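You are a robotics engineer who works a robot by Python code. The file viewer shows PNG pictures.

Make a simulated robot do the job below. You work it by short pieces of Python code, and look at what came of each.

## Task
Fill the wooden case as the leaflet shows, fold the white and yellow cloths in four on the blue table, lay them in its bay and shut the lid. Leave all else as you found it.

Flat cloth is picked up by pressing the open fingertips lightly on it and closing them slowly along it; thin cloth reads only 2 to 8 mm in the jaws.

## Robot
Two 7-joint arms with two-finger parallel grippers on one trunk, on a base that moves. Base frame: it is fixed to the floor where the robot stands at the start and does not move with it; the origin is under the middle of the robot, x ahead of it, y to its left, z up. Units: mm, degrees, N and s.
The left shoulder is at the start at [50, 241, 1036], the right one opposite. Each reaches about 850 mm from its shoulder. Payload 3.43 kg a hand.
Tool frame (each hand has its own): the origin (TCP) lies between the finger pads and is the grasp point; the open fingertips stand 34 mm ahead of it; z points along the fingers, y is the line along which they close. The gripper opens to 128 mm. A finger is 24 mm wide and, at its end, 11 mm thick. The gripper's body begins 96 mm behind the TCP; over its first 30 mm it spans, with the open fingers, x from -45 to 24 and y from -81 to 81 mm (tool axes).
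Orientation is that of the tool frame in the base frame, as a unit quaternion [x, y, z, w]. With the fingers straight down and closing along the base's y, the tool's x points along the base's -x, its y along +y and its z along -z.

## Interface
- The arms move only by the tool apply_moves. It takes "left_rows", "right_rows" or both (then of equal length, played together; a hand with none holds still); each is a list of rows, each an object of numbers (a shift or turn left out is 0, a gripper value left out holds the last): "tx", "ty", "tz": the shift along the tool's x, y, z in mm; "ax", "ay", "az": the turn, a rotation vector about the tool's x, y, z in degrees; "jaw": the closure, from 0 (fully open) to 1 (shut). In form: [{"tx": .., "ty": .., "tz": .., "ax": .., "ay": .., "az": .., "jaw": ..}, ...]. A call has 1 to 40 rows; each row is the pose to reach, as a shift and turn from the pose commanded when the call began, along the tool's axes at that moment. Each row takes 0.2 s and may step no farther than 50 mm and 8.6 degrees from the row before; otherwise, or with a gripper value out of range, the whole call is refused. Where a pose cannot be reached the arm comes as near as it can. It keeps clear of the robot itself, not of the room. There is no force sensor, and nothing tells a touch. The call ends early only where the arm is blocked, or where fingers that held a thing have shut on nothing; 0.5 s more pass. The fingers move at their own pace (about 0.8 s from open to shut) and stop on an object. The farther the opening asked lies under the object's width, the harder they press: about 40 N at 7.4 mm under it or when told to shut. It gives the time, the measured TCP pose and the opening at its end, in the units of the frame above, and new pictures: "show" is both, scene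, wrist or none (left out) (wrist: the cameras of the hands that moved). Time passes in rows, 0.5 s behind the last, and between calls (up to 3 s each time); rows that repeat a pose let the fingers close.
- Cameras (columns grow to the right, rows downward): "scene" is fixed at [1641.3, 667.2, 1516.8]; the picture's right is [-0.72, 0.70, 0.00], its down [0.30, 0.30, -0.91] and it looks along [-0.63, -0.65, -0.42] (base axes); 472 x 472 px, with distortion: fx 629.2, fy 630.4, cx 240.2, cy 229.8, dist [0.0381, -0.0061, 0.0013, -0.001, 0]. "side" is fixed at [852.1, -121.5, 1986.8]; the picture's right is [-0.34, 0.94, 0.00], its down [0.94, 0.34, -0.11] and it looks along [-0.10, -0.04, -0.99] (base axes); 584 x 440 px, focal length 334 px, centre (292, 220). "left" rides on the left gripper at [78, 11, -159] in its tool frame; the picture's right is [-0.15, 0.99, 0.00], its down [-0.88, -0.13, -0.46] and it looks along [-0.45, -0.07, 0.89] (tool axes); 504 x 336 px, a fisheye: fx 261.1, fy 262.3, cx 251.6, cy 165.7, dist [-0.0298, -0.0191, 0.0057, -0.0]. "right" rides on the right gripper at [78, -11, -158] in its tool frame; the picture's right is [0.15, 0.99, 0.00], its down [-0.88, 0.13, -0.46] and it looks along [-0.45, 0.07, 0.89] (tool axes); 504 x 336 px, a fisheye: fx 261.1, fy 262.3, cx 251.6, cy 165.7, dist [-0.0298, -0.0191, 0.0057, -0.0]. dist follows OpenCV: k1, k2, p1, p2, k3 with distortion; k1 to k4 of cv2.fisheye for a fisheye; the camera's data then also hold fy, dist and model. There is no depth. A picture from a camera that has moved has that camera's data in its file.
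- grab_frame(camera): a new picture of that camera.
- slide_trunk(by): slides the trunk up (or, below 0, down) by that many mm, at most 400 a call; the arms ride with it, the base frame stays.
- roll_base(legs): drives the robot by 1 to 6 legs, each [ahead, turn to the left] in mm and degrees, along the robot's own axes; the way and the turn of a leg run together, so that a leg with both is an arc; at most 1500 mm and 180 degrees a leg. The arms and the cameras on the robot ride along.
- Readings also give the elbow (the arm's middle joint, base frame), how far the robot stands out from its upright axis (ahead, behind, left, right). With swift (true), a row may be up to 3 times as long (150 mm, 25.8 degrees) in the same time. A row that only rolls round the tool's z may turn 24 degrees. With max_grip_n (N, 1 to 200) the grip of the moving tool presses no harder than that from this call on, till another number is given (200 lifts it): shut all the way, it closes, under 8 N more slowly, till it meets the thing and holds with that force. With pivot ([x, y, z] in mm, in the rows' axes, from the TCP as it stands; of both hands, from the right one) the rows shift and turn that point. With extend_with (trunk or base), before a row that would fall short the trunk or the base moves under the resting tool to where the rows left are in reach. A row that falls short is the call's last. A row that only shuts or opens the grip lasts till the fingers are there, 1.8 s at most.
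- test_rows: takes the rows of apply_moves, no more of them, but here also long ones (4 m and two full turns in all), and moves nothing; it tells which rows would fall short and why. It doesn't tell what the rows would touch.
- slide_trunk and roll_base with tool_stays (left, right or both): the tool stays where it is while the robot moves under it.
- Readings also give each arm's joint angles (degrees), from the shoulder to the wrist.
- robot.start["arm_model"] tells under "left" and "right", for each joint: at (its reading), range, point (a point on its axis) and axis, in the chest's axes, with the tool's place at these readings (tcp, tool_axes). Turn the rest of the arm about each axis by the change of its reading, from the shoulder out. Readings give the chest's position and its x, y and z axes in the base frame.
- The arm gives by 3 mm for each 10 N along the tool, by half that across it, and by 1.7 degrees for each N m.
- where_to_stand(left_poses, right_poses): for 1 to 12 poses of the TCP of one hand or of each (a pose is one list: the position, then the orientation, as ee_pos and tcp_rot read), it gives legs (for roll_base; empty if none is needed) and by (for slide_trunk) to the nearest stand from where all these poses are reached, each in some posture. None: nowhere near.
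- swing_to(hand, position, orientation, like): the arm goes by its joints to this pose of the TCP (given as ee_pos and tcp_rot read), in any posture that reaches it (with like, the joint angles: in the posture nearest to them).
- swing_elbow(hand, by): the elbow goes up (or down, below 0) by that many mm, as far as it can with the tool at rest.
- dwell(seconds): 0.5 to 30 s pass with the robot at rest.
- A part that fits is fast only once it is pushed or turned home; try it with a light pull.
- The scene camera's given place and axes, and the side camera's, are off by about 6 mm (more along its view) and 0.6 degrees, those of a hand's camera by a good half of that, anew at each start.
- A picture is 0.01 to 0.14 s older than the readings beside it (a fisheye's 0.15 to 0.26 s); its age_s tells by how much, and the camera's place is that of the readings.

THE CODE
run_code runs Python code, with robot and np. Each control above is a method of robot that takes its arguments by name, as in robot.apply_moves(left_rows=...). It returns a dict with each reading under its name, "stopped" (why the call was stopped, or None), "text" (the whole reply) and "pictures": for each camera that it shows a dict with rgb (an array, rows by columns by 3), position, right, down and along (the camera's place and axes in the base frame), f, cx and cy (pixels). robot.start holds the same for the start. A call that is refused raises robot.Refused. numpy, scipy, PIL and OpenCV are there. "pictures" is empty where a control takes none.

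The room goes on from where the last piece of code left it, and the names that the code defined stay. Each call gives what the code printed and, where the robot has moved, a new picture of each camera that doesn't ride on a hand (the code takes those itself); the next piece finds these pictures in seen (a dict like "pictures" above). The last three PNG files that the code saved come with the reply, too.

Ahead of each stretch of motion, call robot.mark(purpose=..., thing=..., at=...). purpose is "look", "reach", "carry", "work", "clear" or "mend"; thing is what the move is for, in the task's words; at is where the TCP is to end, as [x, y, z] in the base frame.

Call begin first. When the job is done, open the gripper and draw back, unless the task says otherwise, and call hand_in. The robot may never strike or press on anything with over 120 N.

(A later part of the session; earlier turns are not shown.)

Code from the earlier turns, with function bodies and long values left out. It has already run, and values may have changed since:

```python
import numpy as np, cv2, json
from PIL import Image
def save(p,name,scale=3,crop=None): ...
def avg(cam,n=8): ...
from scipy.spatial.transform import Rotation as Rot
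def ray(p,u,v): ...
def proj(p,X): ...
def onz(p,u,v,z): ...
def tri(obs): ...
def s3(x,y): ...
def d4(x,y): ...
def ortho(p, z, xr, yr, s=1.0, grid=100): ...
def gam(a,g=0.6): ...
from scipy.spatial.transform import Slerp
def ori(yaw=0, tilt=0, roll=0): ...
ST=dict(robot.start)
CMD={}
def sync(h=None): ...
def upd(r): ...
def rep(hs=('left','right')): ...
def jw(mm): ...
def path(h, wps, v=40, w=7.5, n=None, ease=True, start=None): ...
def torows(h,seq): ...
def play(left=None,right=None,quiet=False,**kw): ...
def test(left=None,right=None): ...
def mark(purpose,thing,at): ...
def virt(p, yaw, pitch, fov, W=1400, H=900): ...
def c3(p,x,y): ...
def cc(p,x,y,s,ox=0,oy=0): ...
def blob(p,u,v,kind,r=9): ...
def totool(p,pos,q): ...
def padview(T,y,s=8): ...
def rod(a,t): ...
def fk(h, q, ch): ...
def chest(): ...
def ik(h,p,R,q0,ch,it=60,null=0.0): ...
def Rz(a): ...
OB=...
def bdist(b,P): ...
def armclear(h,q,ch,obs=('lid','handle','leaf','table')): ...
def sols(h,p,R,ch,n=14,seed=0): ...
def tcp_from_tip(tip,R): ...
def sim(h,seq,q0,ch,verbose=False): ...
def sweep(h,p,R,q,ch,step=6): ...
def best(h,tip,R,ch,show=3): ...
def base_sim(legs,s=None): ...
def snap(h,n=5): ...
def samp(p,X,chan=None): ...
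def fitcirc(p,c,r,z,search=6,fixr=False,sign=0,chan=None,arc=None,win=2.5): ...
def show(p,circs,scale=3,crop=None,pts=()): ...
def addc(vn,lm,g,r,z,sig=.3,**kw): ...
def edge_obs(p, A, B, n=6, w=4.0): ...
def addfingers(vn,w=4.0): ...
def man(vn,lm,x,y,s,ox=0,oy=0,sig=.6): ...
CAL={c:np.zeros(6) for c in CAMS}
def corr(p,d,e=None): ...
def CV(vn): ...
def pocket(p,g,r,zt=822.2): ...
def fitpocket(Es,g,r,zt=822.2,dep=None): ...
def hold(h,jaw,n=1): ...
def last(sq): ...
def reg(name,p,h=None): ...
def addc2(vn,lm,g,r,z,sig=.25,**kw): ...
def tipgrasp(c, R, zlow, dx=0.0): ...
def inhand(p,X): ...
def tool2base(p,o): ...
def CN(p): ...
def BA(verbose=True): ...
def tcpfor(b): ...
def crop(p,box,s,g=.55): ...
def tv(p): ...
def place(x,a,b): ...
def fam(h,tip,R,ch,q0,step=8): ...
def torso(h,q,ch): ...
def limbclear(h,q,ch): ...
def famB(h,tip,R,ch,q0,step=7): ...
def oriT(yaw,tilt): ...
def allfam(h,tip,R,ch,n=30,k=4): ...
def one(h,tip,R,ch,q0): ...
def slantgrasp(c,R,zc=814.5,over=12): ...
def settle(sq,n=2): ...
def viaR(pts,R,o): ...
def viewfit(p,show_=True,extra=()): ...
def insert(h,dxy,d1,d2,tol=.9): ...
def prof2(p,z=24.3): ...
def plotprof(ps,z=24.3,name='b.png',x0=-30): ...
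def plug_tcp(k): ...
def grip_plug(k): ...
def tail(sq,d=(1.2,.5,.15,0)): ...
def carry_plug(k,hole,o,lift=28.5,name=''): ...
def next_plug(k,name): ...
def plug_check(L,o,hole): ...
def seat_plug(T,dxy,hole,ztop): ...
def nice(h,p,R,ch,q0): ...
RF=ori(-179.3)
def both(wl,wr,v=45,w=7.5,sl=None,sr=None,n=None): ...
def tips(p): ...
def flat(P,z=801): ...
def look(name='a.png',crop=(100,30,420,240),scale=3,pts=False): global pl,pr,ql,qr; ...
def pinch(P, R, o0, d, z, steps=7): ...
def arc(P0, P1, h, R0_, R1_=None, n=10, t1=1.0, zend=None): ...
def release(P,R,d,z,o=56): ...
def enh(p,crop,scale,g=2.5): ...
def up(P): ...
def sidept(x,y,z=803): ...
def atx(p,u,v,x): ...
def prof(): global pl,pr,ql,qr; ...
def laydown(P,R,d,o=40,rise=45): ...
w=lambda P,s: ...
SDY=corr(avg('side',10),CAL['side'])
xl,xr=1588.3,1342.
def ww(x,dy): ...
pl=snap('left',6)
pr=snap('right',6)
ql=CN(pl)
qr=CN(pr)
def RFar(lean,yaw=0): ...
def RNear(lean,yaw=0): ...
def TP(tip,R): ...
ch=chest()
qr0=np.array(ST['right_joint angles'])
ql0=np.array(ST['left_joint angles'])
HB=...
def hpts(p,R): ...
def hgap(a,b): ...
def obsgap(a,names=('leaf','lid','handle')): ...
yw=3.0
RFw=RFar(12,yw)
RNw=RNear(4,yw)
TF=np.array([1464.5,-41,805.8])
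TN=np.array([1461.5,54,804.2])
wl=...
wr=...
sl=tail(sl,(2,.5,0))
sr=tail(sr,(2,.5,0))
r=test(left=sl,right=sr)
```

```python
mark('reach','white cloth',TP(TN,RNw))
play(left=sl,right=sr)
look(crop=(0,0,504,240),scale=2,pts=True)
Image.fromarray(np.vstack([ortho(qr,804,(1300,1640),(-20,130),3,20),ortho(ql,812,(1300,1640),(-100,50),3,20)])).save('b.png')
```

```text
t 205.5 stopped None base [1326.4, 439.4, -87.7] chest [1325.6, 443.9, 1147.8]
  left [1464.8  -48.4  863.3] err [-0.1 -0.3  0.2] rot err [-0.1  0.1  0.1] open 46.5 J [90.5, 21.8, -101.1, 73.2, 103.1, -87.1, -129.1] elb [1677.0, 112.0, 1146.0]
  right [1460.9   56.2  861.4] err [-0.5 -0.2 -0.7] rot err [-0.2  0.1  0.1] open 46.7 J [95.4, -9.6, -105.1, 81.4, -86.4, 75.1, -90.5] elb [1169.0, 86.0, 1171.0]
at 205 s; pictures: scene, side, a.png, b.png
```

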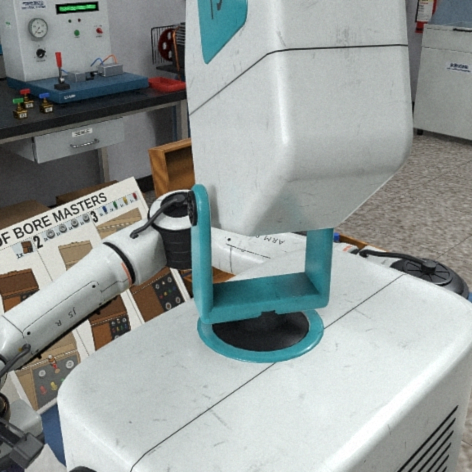

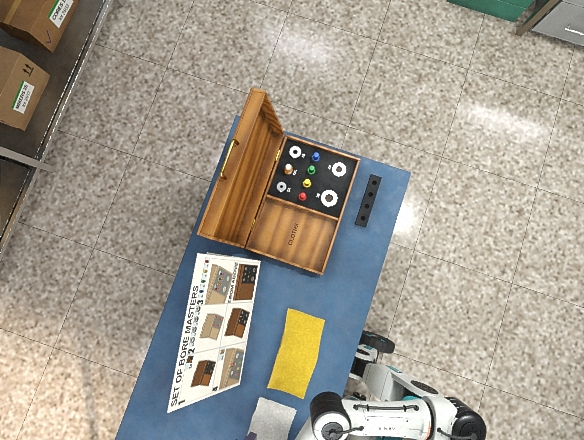

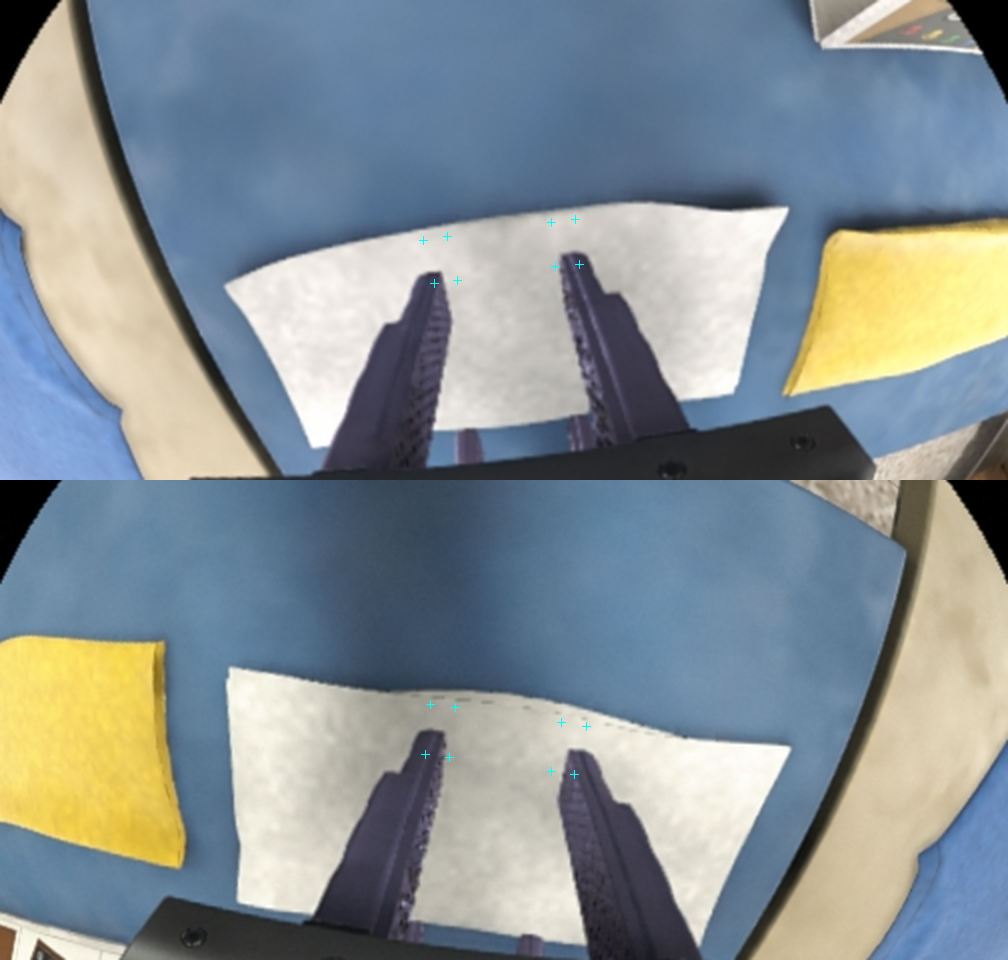

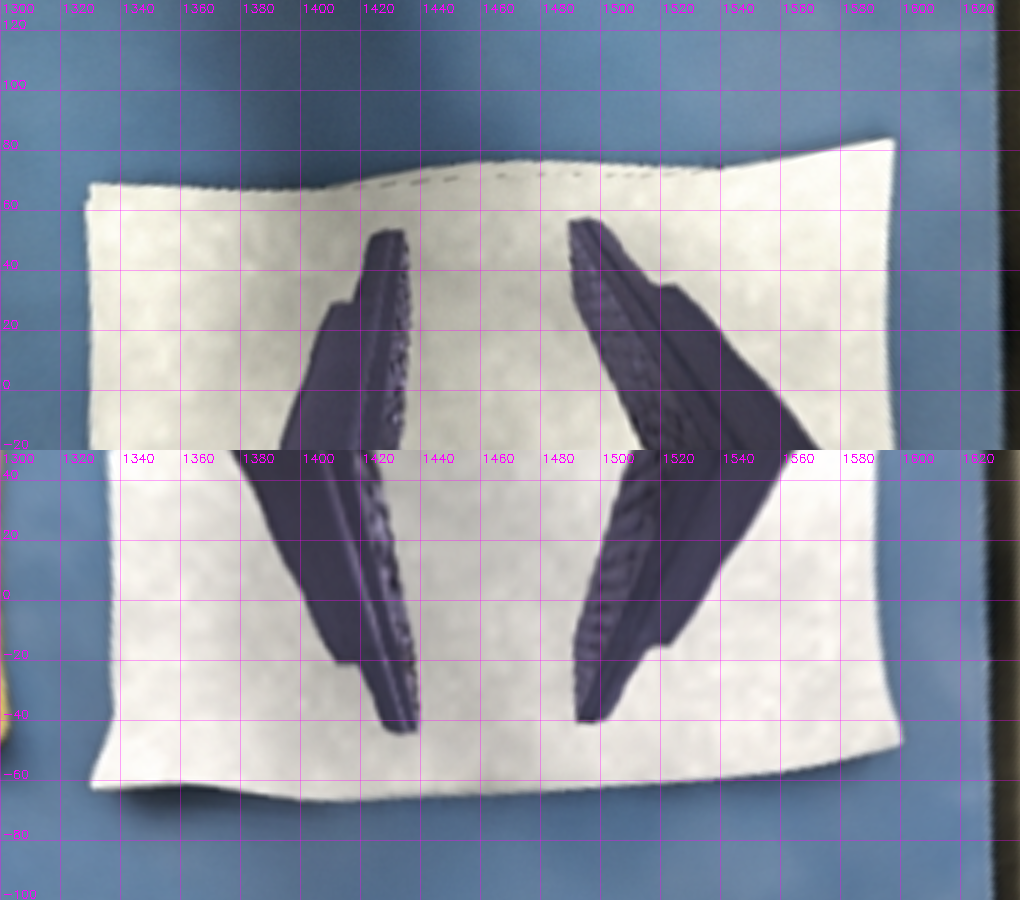

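```python
TF=np.array([1465.5,-43,802.8]); TN=np.array([1463.3,55,801.6])
PF=TP(TF,RFw); PN=TP(TN,RNw)
mark('reach','white cloth',PN)
play(left=[(PF+[0,0,z],RFw,jw(47)) for z in(15,6,1.5,0)],right=[(PN+[0,0,z],RNw,jw(47)) for z in(15,6,1.5,0)])
el=ST['left_ee_pos'][2]-PF[2]; er=ST['right_ee_pos'][2]-PN[2]; print(el,er)
zl=PF[2]+el-2.2; zr=PN[2]+er-2.2
if el>0.8 and er>0.8:
    mark('work','white cloth',PN)
    play(left=pinch(PF,RFw,47,(0,0),zl,steps=8),right=pinch(PN,RNw,47,(0,0),zr,steps=8))
look(crop=(60,30,440,230),scale=3)
```

```text
t 206.4 stopped None base [1326.4, 439.4, -87.7] chest [1325.4, 444.5, 1148.0]
  left [1465.6  -50.3  837.7] err [-0.3 -0.2  1.6] rot err [-0.1 -0.   0.3] open 46.5 J [87.7, 21.0, -101.5, 71.3, 101.3, -85.2, -130.2] elb [1673.0, 111.0, 1132.0]
  right [1462.4   57.5  837.4] err [-0.8  0.1  1.9] rot err [-0.2 -0.1  0. ] open 46.7 J [92.9, -10.5, -107.1, 80.2, -88.3, 73.1, -90.2] elb [1174.0, 86.0, 1157.0]
1.642981575050726 1.882822291165894
t 210.9 stopped None base [1326.4, 439.4, -87.7] chest [1325.5, 444.4, 1147.8]
  left [1465.3  -50.1  837.7] err [-0.6 -0.   2.2] rot err [-0.2  0.1 -0.1] open 3.7 J [87.6, 21.1, -101.4, 71.6, 101.0, -85.2, -130.2] elb [1674.0, 112.0, 1132.0]
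  right [1462.9   57.1  837.3] err [-0.3 -0.3  2.1] rot err [-0.  -0.2 -0.2] open 3.2 J [92.8, -10.4, -107.0, 80.1, -88.2, 73.0, -90.2] elb [1173.0, 86.0, 1157.0]
at 211 s; pictures: scene, side, a.png
```

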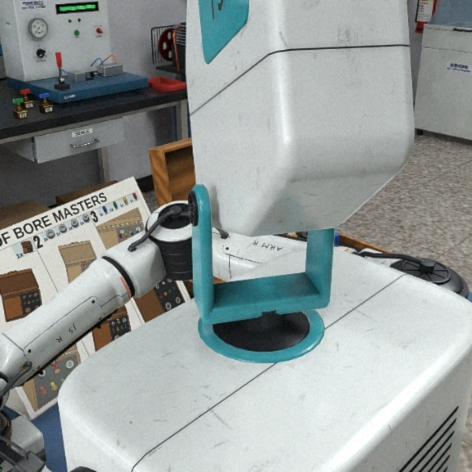

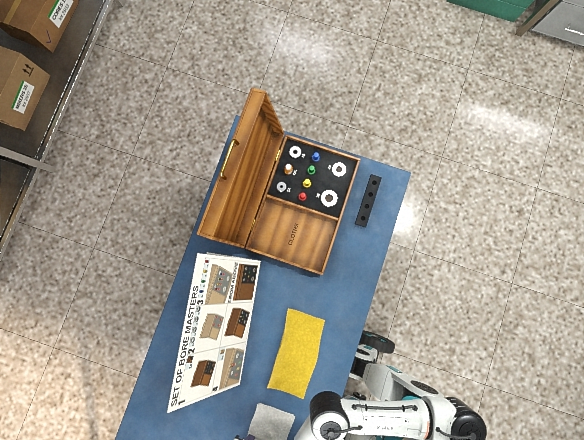

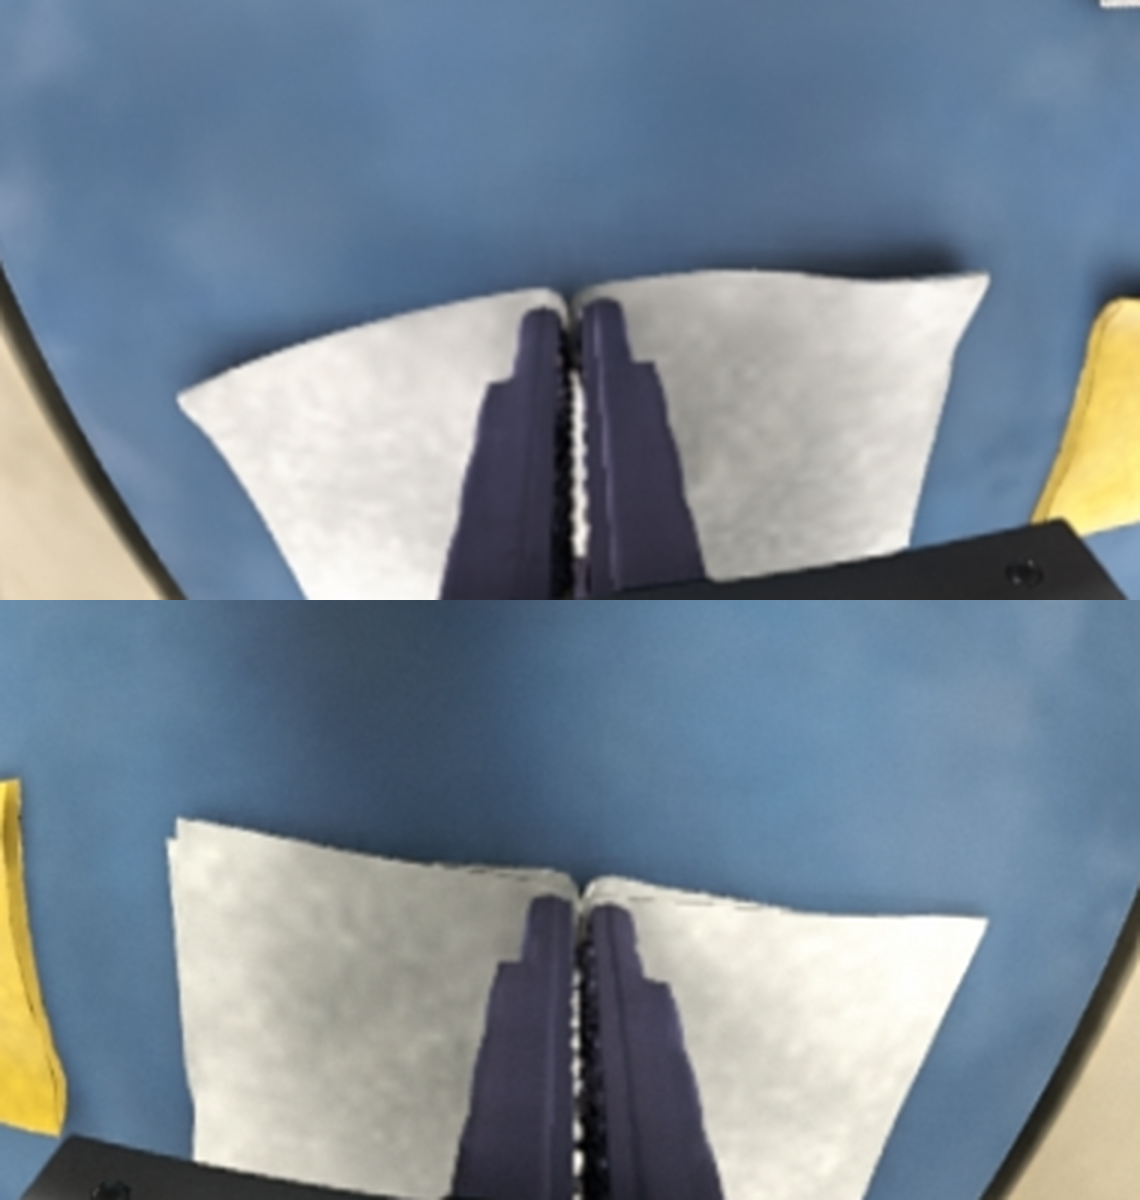

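```python
PL0=np.array([PF[0],PF[1],837.7]); PR0=np.array([PN[0],PN[1],837.3])
w=lambda P,R,s:[(P+[2,s*.3,55],R,None),(P+[12,s*.6,118],R,None),(P+[26,s*.6,143],R,None)]
sl,sr=both(w(PL0,RFw,-1),w(PR0,RNw,1),v=30); sl=tail(sl,(-.5,-.1,0)); sr=tail(sr,(-.5,-.1,0))
r=test(left=sl,right=sr)
if 'every row' in r['text']:
    mark('work','white cloth',sr[-1][0])
    play(left=sl,right=sr)
    pl=snap('left',8); pr=snap('right',8); ql=CN(pl); qr=CN(pr)
    Image.fromarray(np.hstack([show(ql,[],scale=7,crop=(200,50,305,170)),show(qr,[],scale=7,crop=(200,50,305,170))])).save('a.png')
```

```text
every row is in reach
t 212.6 stopped None base [1326.4, 439.4, -87.7] chest [1325.5, 443.9, 1144.6]
  left [1491.6  -50.2  981.2] err [-0.3  0.5  0.5] rot err [-0.2  0.1 -0.1] open 3.7 J [101.6, 25.4, -96.4, 73.7, 109.4, -99.3, -130.6] elb [1695.0, 125.0, 1200.0]
  right [1489.1   57.7  980. ] err [-0.1 -0.3 -0.3] rot err [ 0.   0.  -0.2] open 3.2 J [105.8, -13.4, -93.9, 73.6, -77.1, 86.9, -94.3] elb [1189.0, 102.0, 1224.0]
at 215 s; pictures: scene, side, a.png
```

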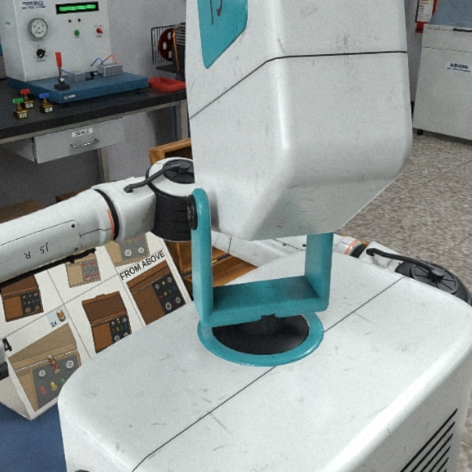

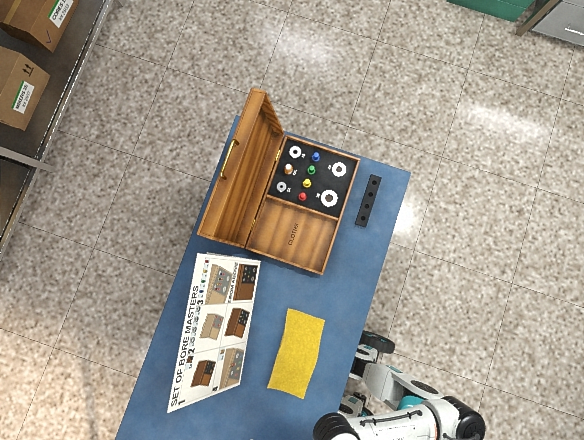

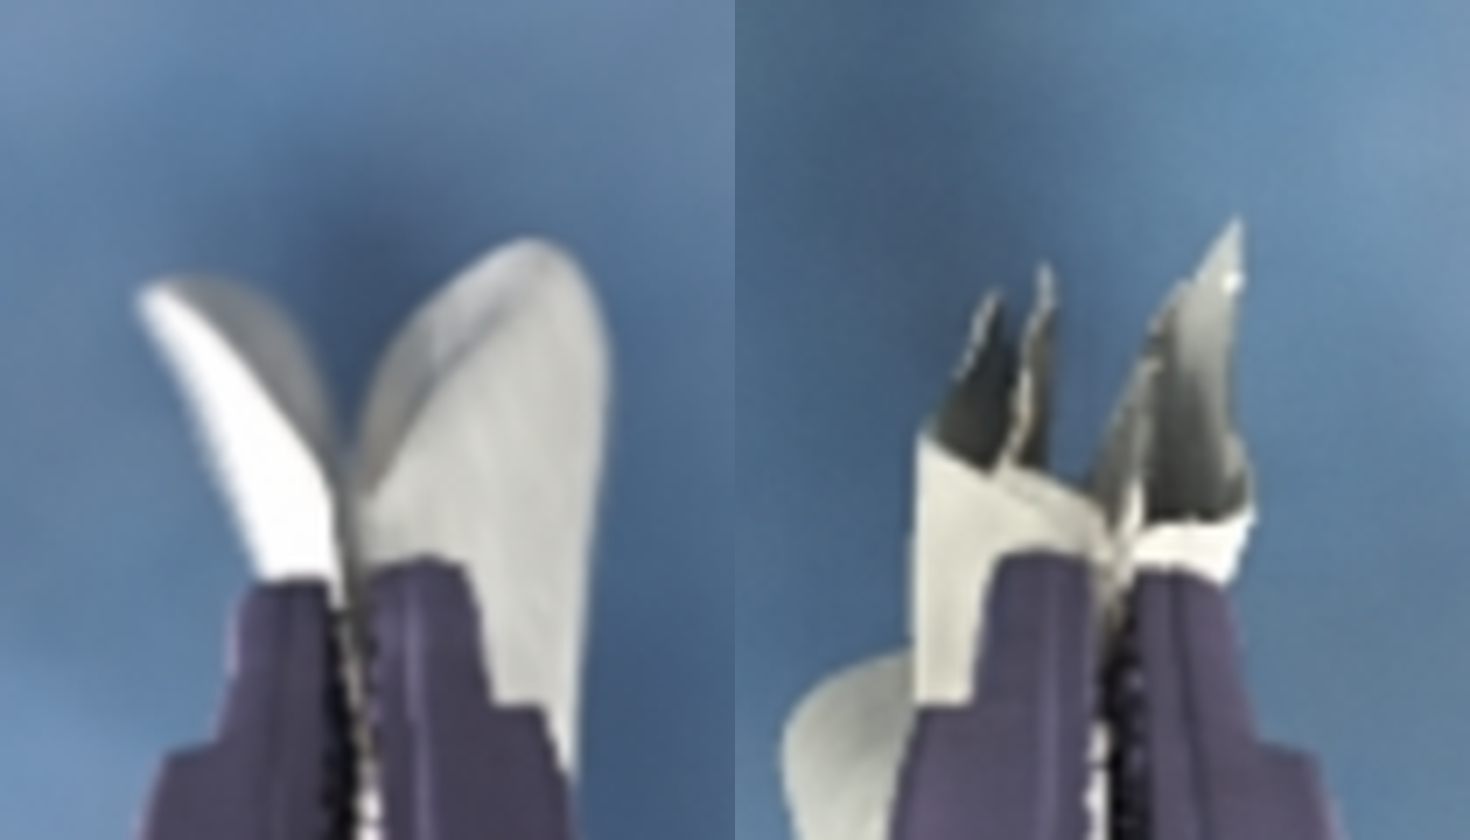

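```python
def tipof(h): return CMD[h][0]+34*CMD[h][1].as_matrix()[:,2]
tl,tr_=tipof('left'),tipof('right'); print(tl,tr_)
def RY(a): return Rot.from_euler('y',a,degrees=True)
prof_=[(14,8,-18,-12),(-8,14,-30,-17),(-45,18,-46,-18),(-85,20,-85,-16),(-120,20,-120,-14),(-134,20,-131,-14)]
def lay(t0,R,pf): return [(TP(t0+[a,b,c],RY(d)*R),RY(d)*R,None) for a,b,c,d in pf]
sl,sr=both(lay(tl,RFw,prof_),lay(tr_,RNw,prof_),v=22); sl=tail(sl,(1,.3,0)); sr=tail(sr,(1,.3,0))
print(len(sl),[round(hgap(a,b)) for a,b in zip(sl,sr)],[round(obsgap(a)) for a in sl])
r=test(left=sl,right=sr)
if 'every row' in r['text'] and min(obsgap(a) for a in sl)>20:
    mark('work','white cloth',sr[-1][0])
    play(left=sl,right=sr)
    look(crop=(60,30,440,230),scale=3)
```

```text
[1491.5  -43.6  947.4] [1489.3   55.6  946.4]
14 [47, 47, 47, 47, 47, 47, 47, 47, 47, 47, 47, 47, 47, 47] [159, 147, 126, 103, 88, 77, 71, 68, 66, 67, 68, 68, 68, 68]
every row is in reach
t 218.0 stopped None base [1326.4, 439.4, -87.7] chest [1325.6, 444.0, 1147.3]
  left [1349.3  -30.5  849.7] err [-0.5  0.2  0.9] rot err [-0.3  0.   0.1] open 3.7 J [88.9, -5.2, -104.4, 55.4, 100.3, -95.1, -117.9] elb [1533.0, 95.0, 1136.0]
  right [1346.5   77.5  848.2] err [-0.5 -0.5 -0.1] rot err [-0.1  0.2 -0.2] open 3.2 J [93.3, 22.0, -107.1, 115.2, -100.3, 60.9, -84.3] elb [1000.0, 86.0, 1159.0]
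at 218 s; pictures: scene, side, a.png
```

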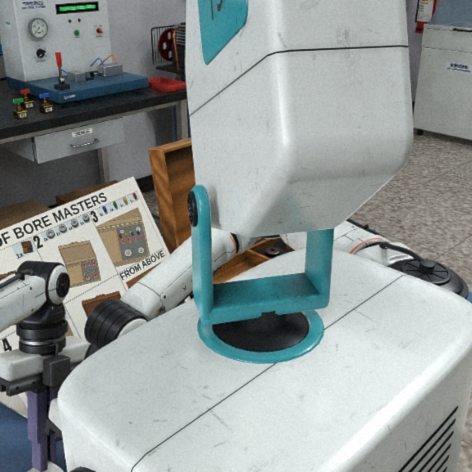

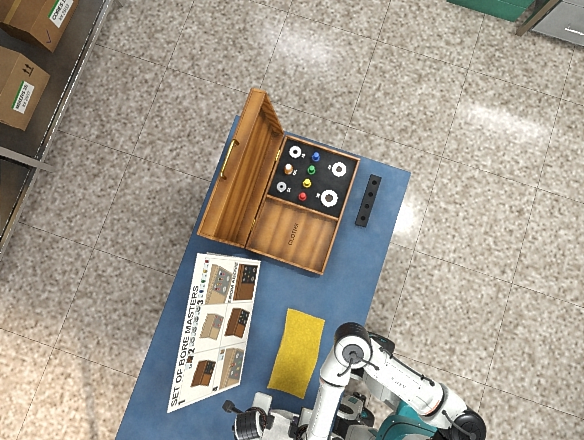

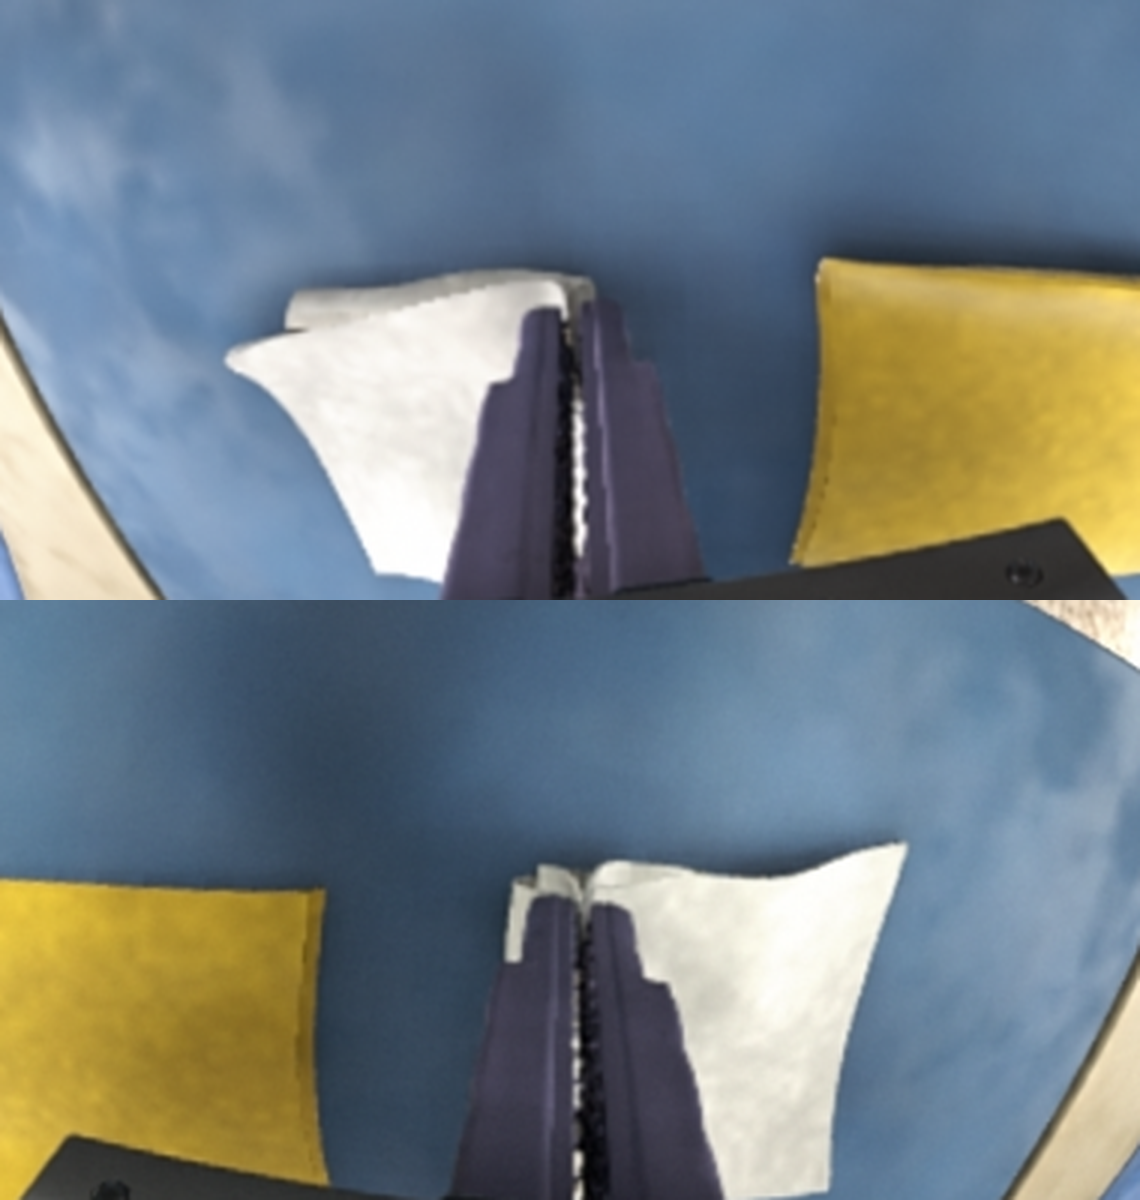

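```python
pl=snap('left',10); pr=snap('right',10); ql=CN(pl); qr=CN(pr)
Image.fromarray(enh(pl,(120,95,290,200),8,1.6)).save('a.png')
Image.fromarray(enh(pr,(215,90,385,195),8,1.6)).save('b.png')
Image.fromarray(np.vstack([ortho(qr,806,(1280,1520),(20,130),4,20),ortho(ql,806,(1280,1520),(-80,30),4,20)])).save('c.png')
```

```text
at 218 s; pictures: a.png, b.png, c.png
```

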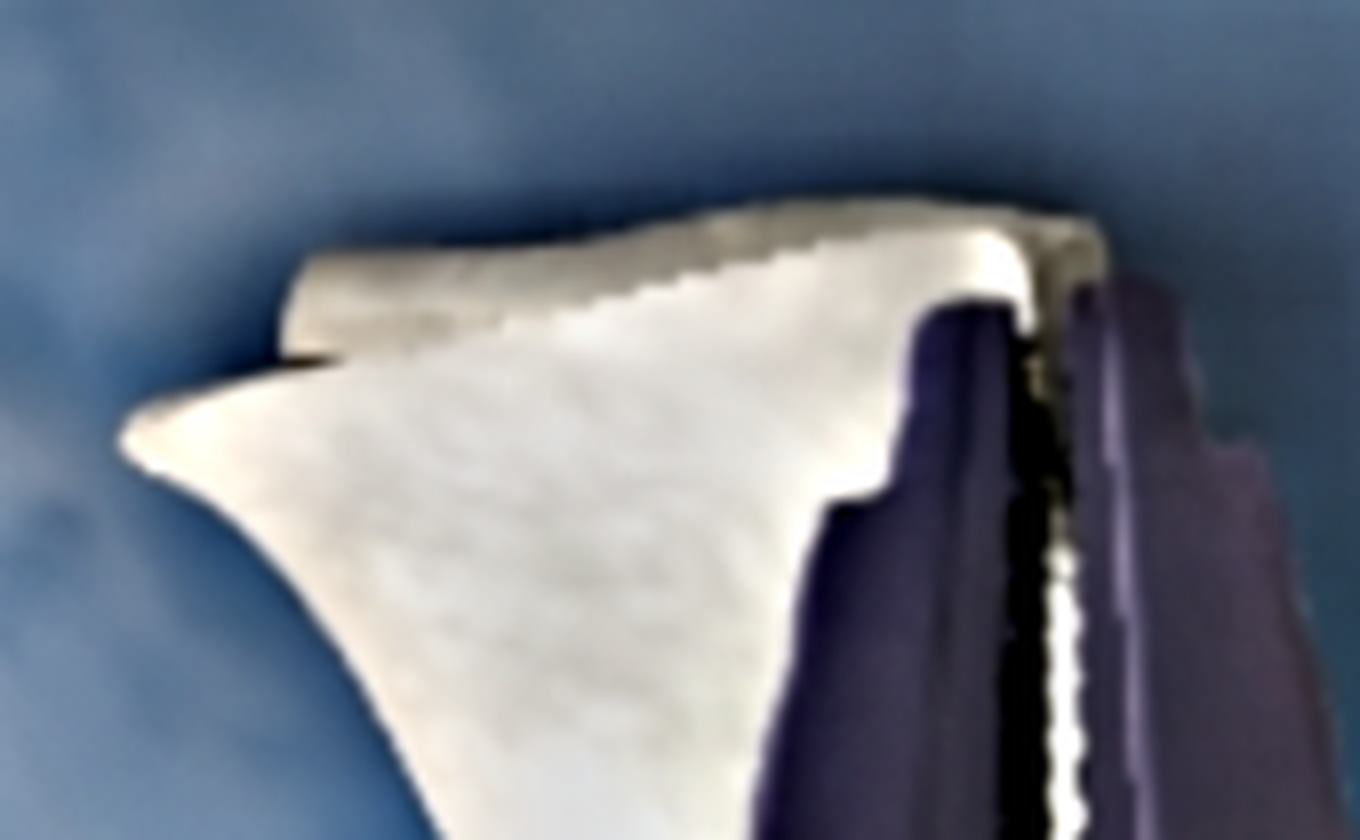

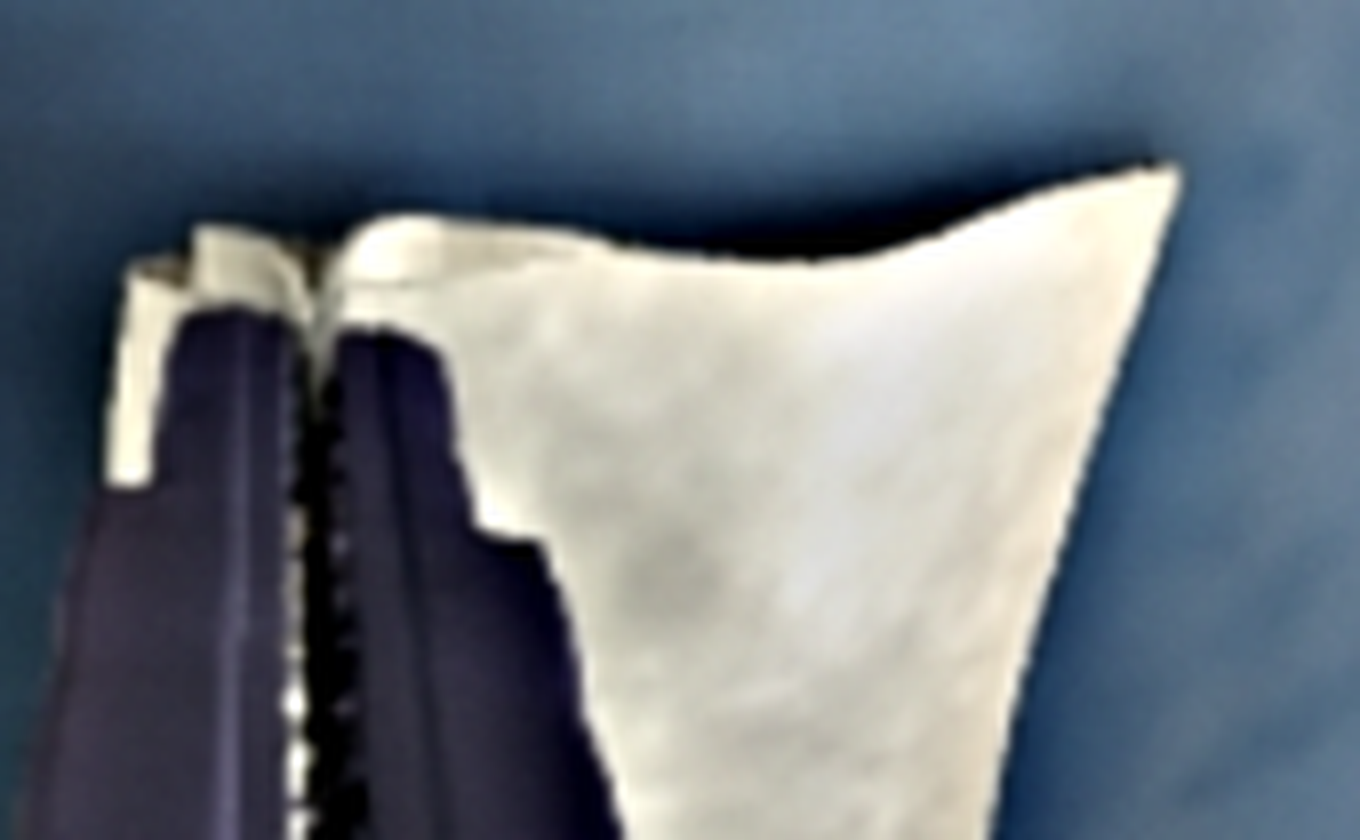

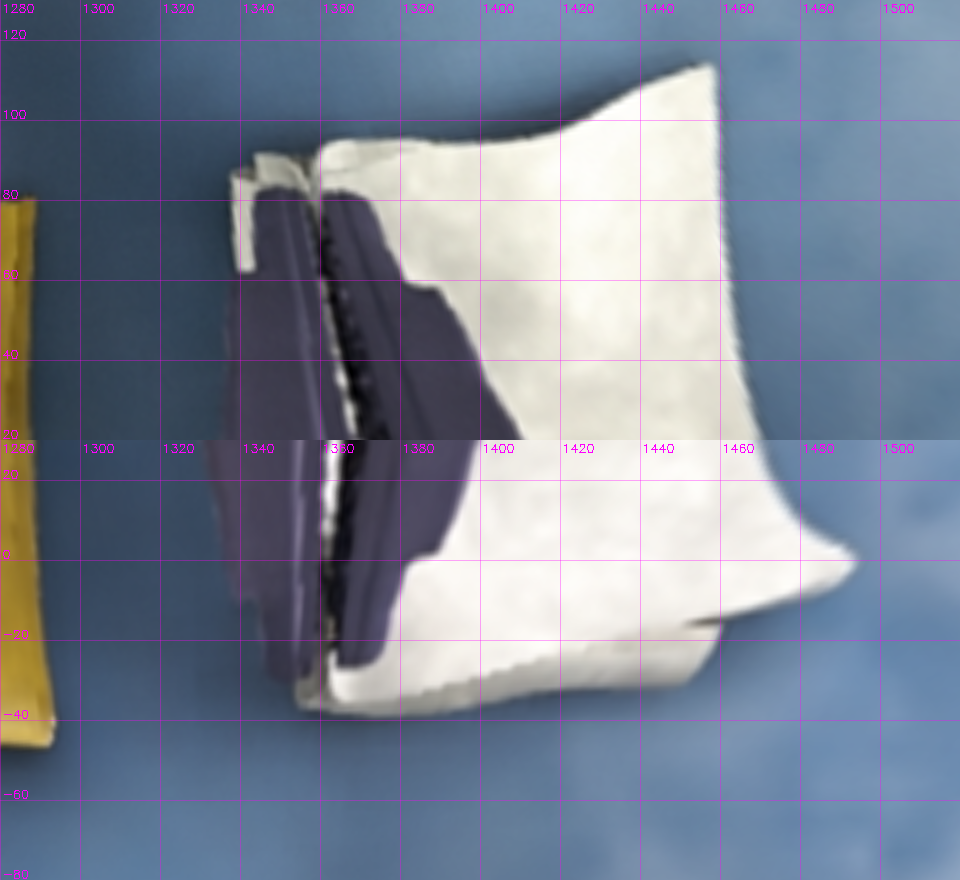

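```python
def letgo(h,d,o=32,rise=62,drop=3,R1=None):
    P,R=CMD[h]; d=np.array([d[0],d[1],0.]); P=P+d*2-[0,0,drop]
    R1=R1 or R; s=Slerp([0,1],Rot.concatenate([R,R1]))
    return [(P,R,1.0),(P+d*5+[0,0,1],R,jw(16)),(P+d*(o/2-2)+[0,0,4],R,jw(o)),(P+d*(o/2+3)+[0,0,14],R,jw(o)),(P+d*(o/2+6)+[0,0,38],s(.4),jw(o)),(P+d*(o/2+6)+[0,0,rise-3],s(.85),jw(o)),(P+d*(o/2+6)+[0,0,rise-.5],R1,jw(o)),(P+d*(o/2+6)+[0,0,rise],R1,jw(o))]
sl=letgo('left',(-1,0),R1=RFw); sr=letgo('right',(-1,0),R1=RNw)
print([round(hgap(a,b)) for a,b in zip(sl,sr)],[round(obsgap(a)) for a in sl])
r=test(left=sl,right=sr)
if 'every row' in r['text']:
    mark('clear','white cloth',sr[-1][0])
    play(left=sl,right=sr)
    look(crop=(60,30,440,230),scale=3)
    Image.fromarray(np.vstack([ortho(qr,806,(1280,1520),(20,130),4,20),ortho(ql,806,(1280,1520),(-80,30),4,20)])).save('c.png')
```

```text
[47, 47, 47, 47, 47, 47, 47, 47] [68, 68, 69, 69, 69, 68, 67, 68]
every row is in reach
t 220.1 stopped None base [1326.4, 439.4, -87.7] chest [1325.6, 443.9, 1147.5]
  left [1325.9  -31.4  908.3] err [ 0.1 -0.7  0.5] rot err [0.1 0.2 0.1] open 31.5 J [92.2, 2.5, -95.6, 63.4, 105.3, -91.7, -118.8] elb [1574.0, 93.0, 1158.0]
  right [1322.2   78.1  906.9] err [-0.8  0.1 -0.4] rot err [ 0.3  0.1 -0. ] open 32.2 J [102.7, 16.5, -103.5, 112.1, -86.0, 76.8, -86.6] elb [1029.0, 85.0, 1210.0]
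at 220 s; pictures: scene, side, a.png, c.png
```

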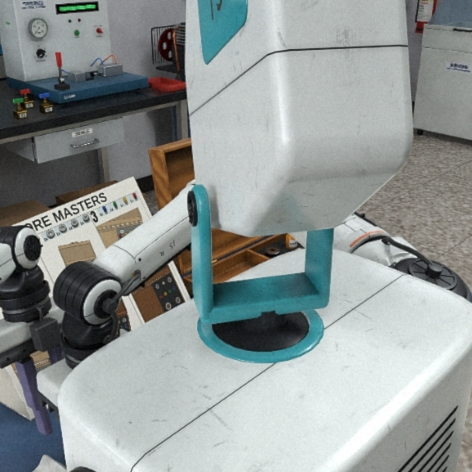

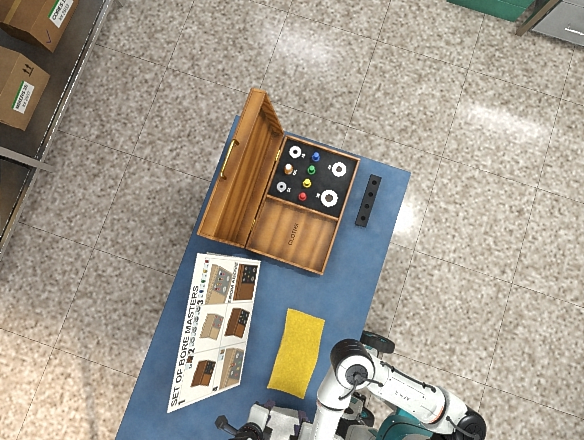

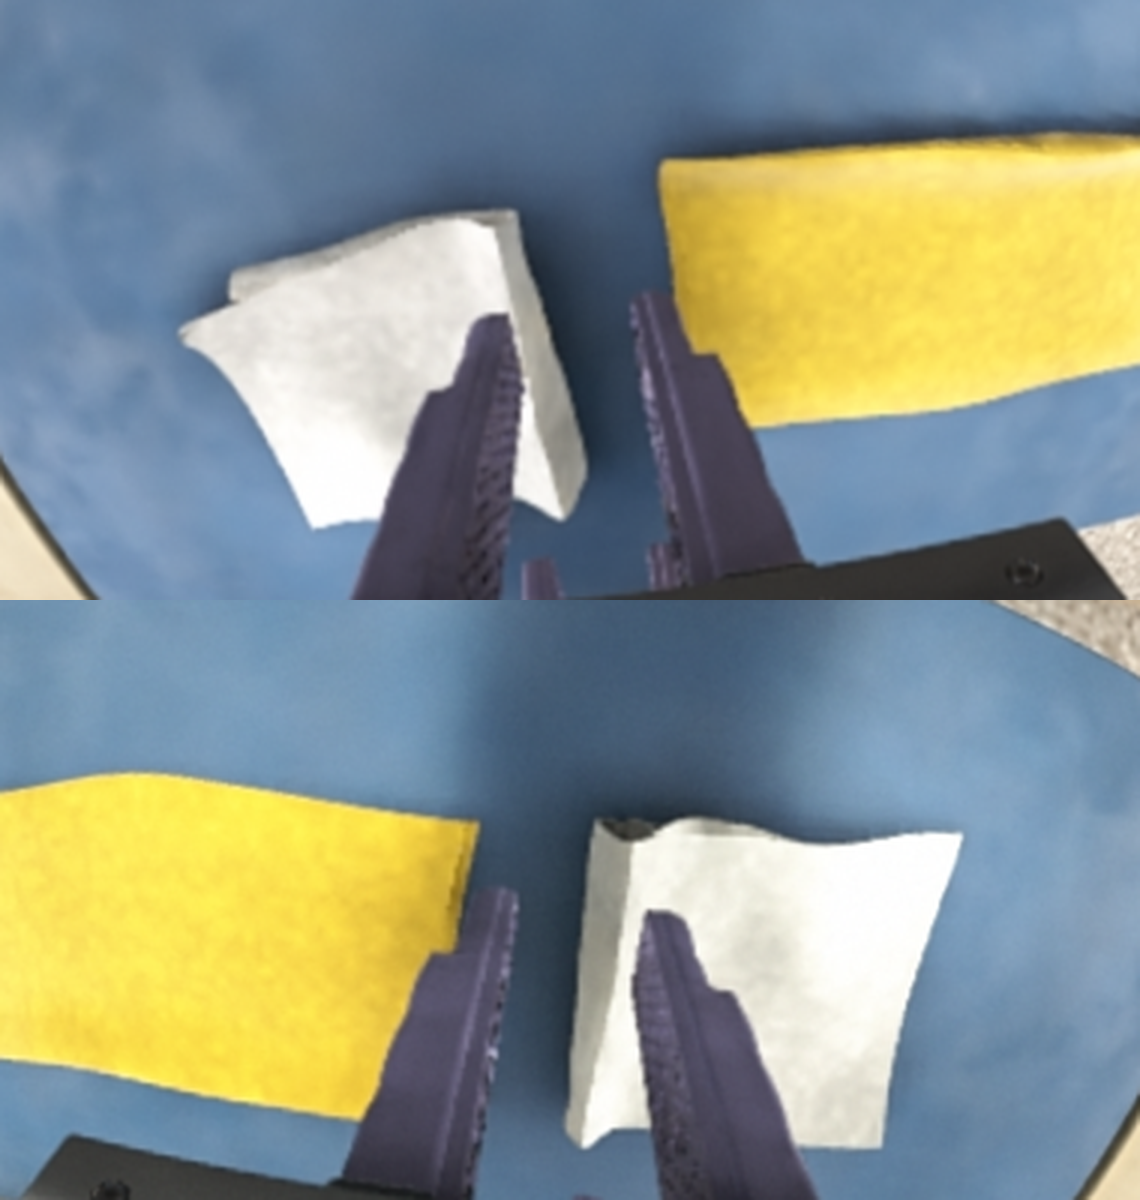

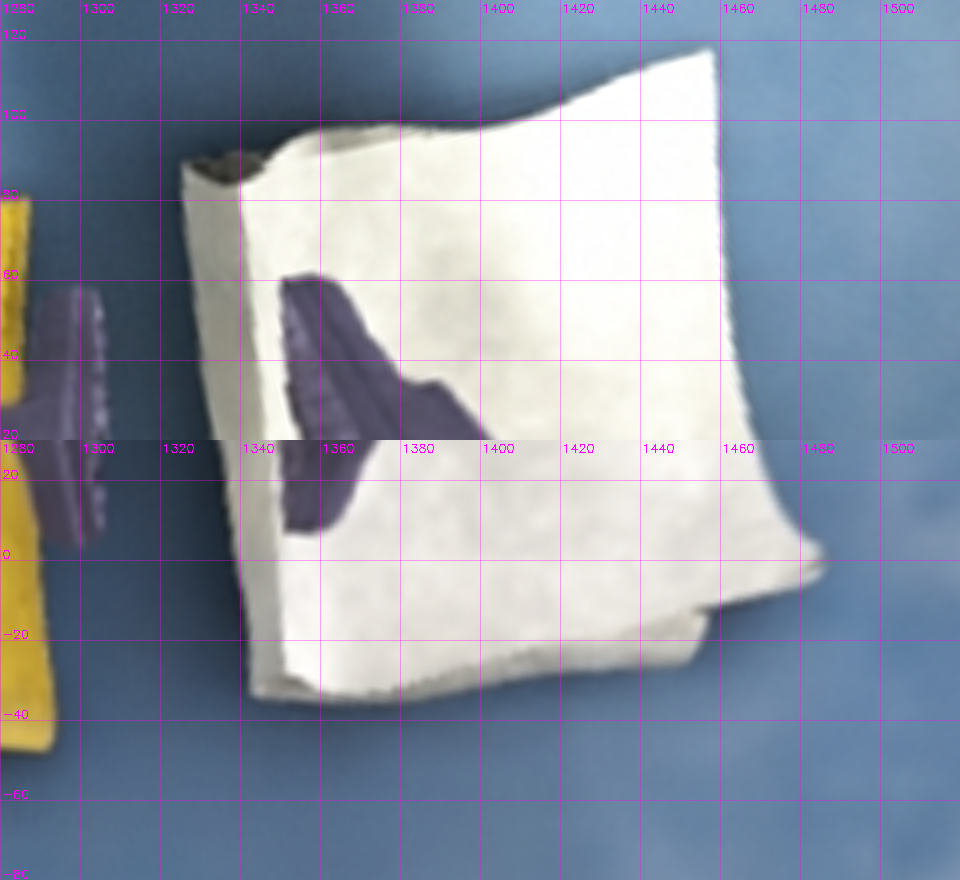

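```python
yw=3.5
RFy=RFar(17,yw); RNy=RNear(2,yw)
TFy=np.array([1159.,-36,804.0]); TNy=np.array([1154.,47,801.4])
Rm1=ori(180+45,0); Rm2=ori(180,0); Rm3=ori(135,8)
wr=[(np.array([1215,62,915.]),ori(-128,2),jw(38)),(np.array([1120,15,915.]),ori(180,4),jw(44)),(np.array([1125,-38,900.]),ori(130,12),jw(47)),(TP(TFy+[-5,-4,52],RFy),RFy,jw(47)),(TP(TFy+[0,0,34],RFy),RFy,jw(47))]
wl=[(np.array([1365,-30,920.]),ori(134,6),jw(38)),(np.array([1360,10,920.]),ori(180,0),jw(44)),(np.array([1290,62,905.]),ori(-130,1),jw(47)),(TP(TNy+[30,8,55],RNy),RNy,jw(47)),(TP(TNy+[0,0,34],RNy),RNy,jw(47))]
sl,sr=both(wl,wr,v=45,w=8.3); sl=tail(sl,(2,.5,0)); sr=tail(sr,(2,.5,0))
print(len(sl),[round(hgap(a,b)) for a,b in zip(sl,sr)],[round(min(obsgap(a),obsgap(b))) for a,b in zip(sl,sr)])
r=test(left=sl,right=sr)
# and further: down, lift, lay
pfy=[(-40,12,-18,12),(-18,20,-30,17),(19,26,-46,18),(59,30,-85,16),(94,30,-120,14),(108,30,-131,14)]
def fold2(TF,RFx,TN,RNx):
    o=[]
    for T,R in((TN,RNx),(TF,RFx)):
        o.append([(TP(T,R),R,None),(TP(T+[0,0,143],RY(5)*R),RY(5)*R,None)]+lay(T+[-10,0,143],R,pfy))
    return o
a,b=fold2(TFy,RFy,TNy,RNy)
l2,r2=both(a,b,v=90,w=20,sl=sl[-1],sr=sr[-1])
print([round(hgap(a,b)) for a,b in zip(l2,r2)],[round(obsgap(a)) for a in r2])
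r=test(left=sl+l2,right=sr+r2)
```

```text
26 [34, 21, 17, 24, 39, 59, 64, 75, 72, 69, 70, 70, 58, 56, 63, 54, 53, 41, 27, 20, 22, 32, 46, 38, 38, 38] [68, 77, 96, 117, 118, 119, 123, 133, 146, 157, 163, 169, 177, 170, 158, 138, 118, 101, 88, 78, 71, 67, 59, 62, 62, 62]
left hand would fall short: row 23, 24, 25, 26 (row 23: the arm would meet the robot's body; short by 15.0 mm and 173.0 degrees; no clear posture reaches the last pose from here; it does with the tool turned by [20.0, 22.0, -1.0] degrees about the base axes; with extend_with the robot looks for a place from which the rows are in reach)
[38, 38, 38, 38, 38, 38, 38, 38, 38, 38, 38, 38, 38, 38] [62, 62, 61, 61, 71, 76, 82, 82, 78, 76, 75, 72, 70, 70]
left hand would fall short: row 12, 13, 14, 15, 16, 17 (row 12: the arm would meet the robot's body; short by 28.0 mm and 189.0 degrees; no clear posture reaches the last pose from here; it does with the base -100.0 mm ahead and 0.0 to the left; it does with the tool turned by [19.0, 22.0, -6.0] degrees about the base axes; with extend_with the robot looks for a place from which the rows are in reach)
right hand would fall short: row 16, 17, 18, 19, 20 (row 16: the arm would meet the other arm; short by 34.0 mm and 212.0 degrees; the last pose is in reach with the trunk moved by -300.0 mm; with extend_with the robot looks for a place from which the rows are in reach)
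at 220 s; pictures: scene, side
```

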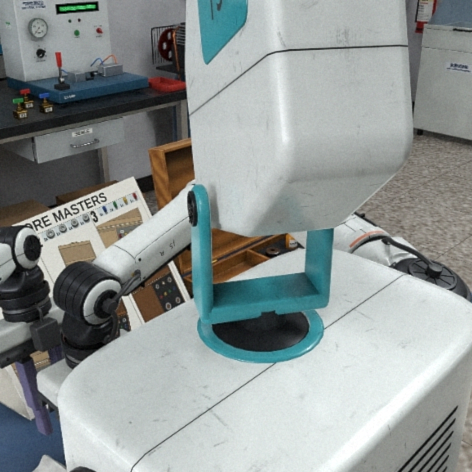

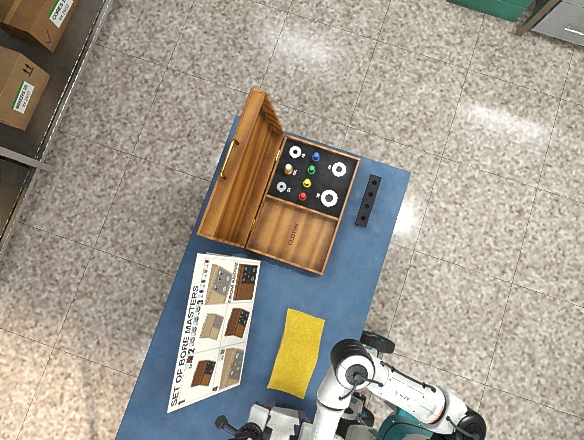

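```python
qr0=np.array(ST['right_joint angles']); ql0=np.array(ST['left_joint angles'])
for bx in (1195,):
  ch=(bx,444,1147,-88.5); print(ch)
  def Rb(yaw,lean,dirn):  # fingers down with the given yaw, then leaning toward the direction dirn (deg)
    ax=np.array([np.sin(np.radians(dirn)),-np.cos(np.radians(dirn)),0]); return Rot.from_rotvec(np.radians(lean)*ax)*ori(yaw)
  for nm,h,tip,R,q0 in [('Y far L','left',(1159,-38,804),RFar(12,3.5),ql0),('Y far L hi','left',(1115,-20,930),RY(14)*RFar(12,3.5),ql0),('Y near R','right',(1154,47,802),RNear(8,3.5),qr0),('Y near R end','right',(1255,67,815),RY(14)*RNear(8,3.5),qr0),
    ('W pick','right',(1347,35,810),ori(-85),qr0),('W pick2','right',(1347,35,810),RY(-15)*ori(-85),qr0),('W pick far cam','right',(1347,35,810),ori(95),qr0+[0,0,0,0,0,0,150]),
    ('bay far','right',(775,-265,930),Rb(180,20,-90),qr0+[0,0,0,0,0,0,50]),('bay far','right',(775,-265,930),Rb(180,30,-90),qr0+[0,0,0,0,0,0,50]),('bay near','right',(775,-50,825),Rb(180,15,-90),qr0+[0,0,0,0,0,0,50]),
    ('handle','right',(690,-385,1140),oriT(-90,85),qr0+[0,0,0,0,0,0,50]),('handle','right',(690,-385,1140),ori(-90,85),qr0+[0,0,0,0,0,0,-50]),('handle','right',(690,-385,1140),Rb(180,85,-90),qr0+[0,0,0,0,0,0,50]),('handle shut','right',(690,10,850),Rb(180,45,-90),qr0+[0,0,0,0,0,0,50])]:
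    print(nm,nice(h,TP(tip,R),R,ch,q0))
legs=[[-152,52],[-152,-52.8],[266,0]]
print(np.round(base_sim(legs)[19::20],1))
```

```text
(1195, 444, 1147, -88.5)
Y far L [  89   -7 -108   49  112  -82 -125] elb [1386   94 1138] margin 16 torso 37
Y far L hi [  99    1  -98   63  120  -81 -120] elb [1430   93 1194] margin 24 torso 53
Y near R [  87   24 -102  113 -106   79  -90] elb [ 857   93 1129] margin 31 torso 95
Y near R end [  88   -8 -101   88  -98   93  -86] elb [1023   85 1133] margin 15 torso 36
W pick [  84  -13  -96   67  -93   84 -103] elb [1054   95 1115] margin 10 torso 23
W pick2 [  79    0  -92   83  -99   72 -101] elb [ 981   83 1090] margin 23 torso 51
W pick far cam [ 85 -13 -97  67 -93  83  77] elb [1055   95 1117] margin 10 torso 23
bay far [ 95  38 -93  38 -88  73 -88] elb [ 787  127 1168] margin 36 torso 118
bay far [ 89  50 -85  60 -99  64 -77] elb [ 736  168 1146] margin 51 torso 136
bay near [  78   77  -87  102 -102   69  -61] elb [ 660  294 1130] margin 42 torso 163
handle [ 84  53 -73  50 -87  12 -13] elb [ 724  181 1132] margin 48 torso 140
handle [ 106   52 -120   50 -133   -4 -118] elb [ 728  181 1194] margin 27 torso 138
handle [ 107   51 -122   50 -126   -5  -34] elb [ 729  180 1196] margin 25 torso 138
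handle shut [  68  111  -96  120 -121   20  -59] elb [ 656  466 1179] margin 24 torso 163
[[1256.8  568.7  -35.7]
 [1188.1  698.3  -88.5]
 [1195.1  432.4  -88.5]]
at 220 s; pictures: none, as the robot has not moved
```

```python
legs=[[-152,52],[-152,-52.8],[256,0]]
tr=base_sim(legs)
w=np.array([[armclear(h,np.array(ST[h+'_joint angles']),(s[0],s[1],chest()[2],s[2]))[0] for h in('left','right')] for s in tr]); print(w.min(0),w.argmin(0))
if w.min()>40:
    mark('reach','yellow cloth',[1156,47,870])
    r=robot.roll_base(legs=legs); upd(r); sync(); print(r['stopped']); rep()
    look(crop=(0,0,504,260),scale=2)
    Image.fromarray(np.vstack([ortho(qr,804,(990,1400),(-20,130),3,20),ortho(ql,812,(990,1400),(-100,50),3,20)])).save('b.png')
```

```text
[ 73 202] [0 0]
None
t 226.9 stopped None base [1195.9, 449.0, -89.2] chest [1192.9, 447.7, 1147.0]
  left [1180.8  -27.2  908. ] err [0. 0. 0.] rot err [0. 0. 0.] open 31.5 J [93.1, 2.4, -96.9, 63.4, 106.5, -91.0, -119.0] elb [1432.0, 91.0, 1161.0]
  right [1179.7   82.   907. ] err [0. 0. 0.] rot err [0. 0. 0.] open 32.2 J [102.8, 16.6, -103.4, 112.1, -86.0, 76.9, -86.7] elb [886.0, 98.0, 1209.0]
at 227 s; pictures: scene, side, a.png, b.png
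```

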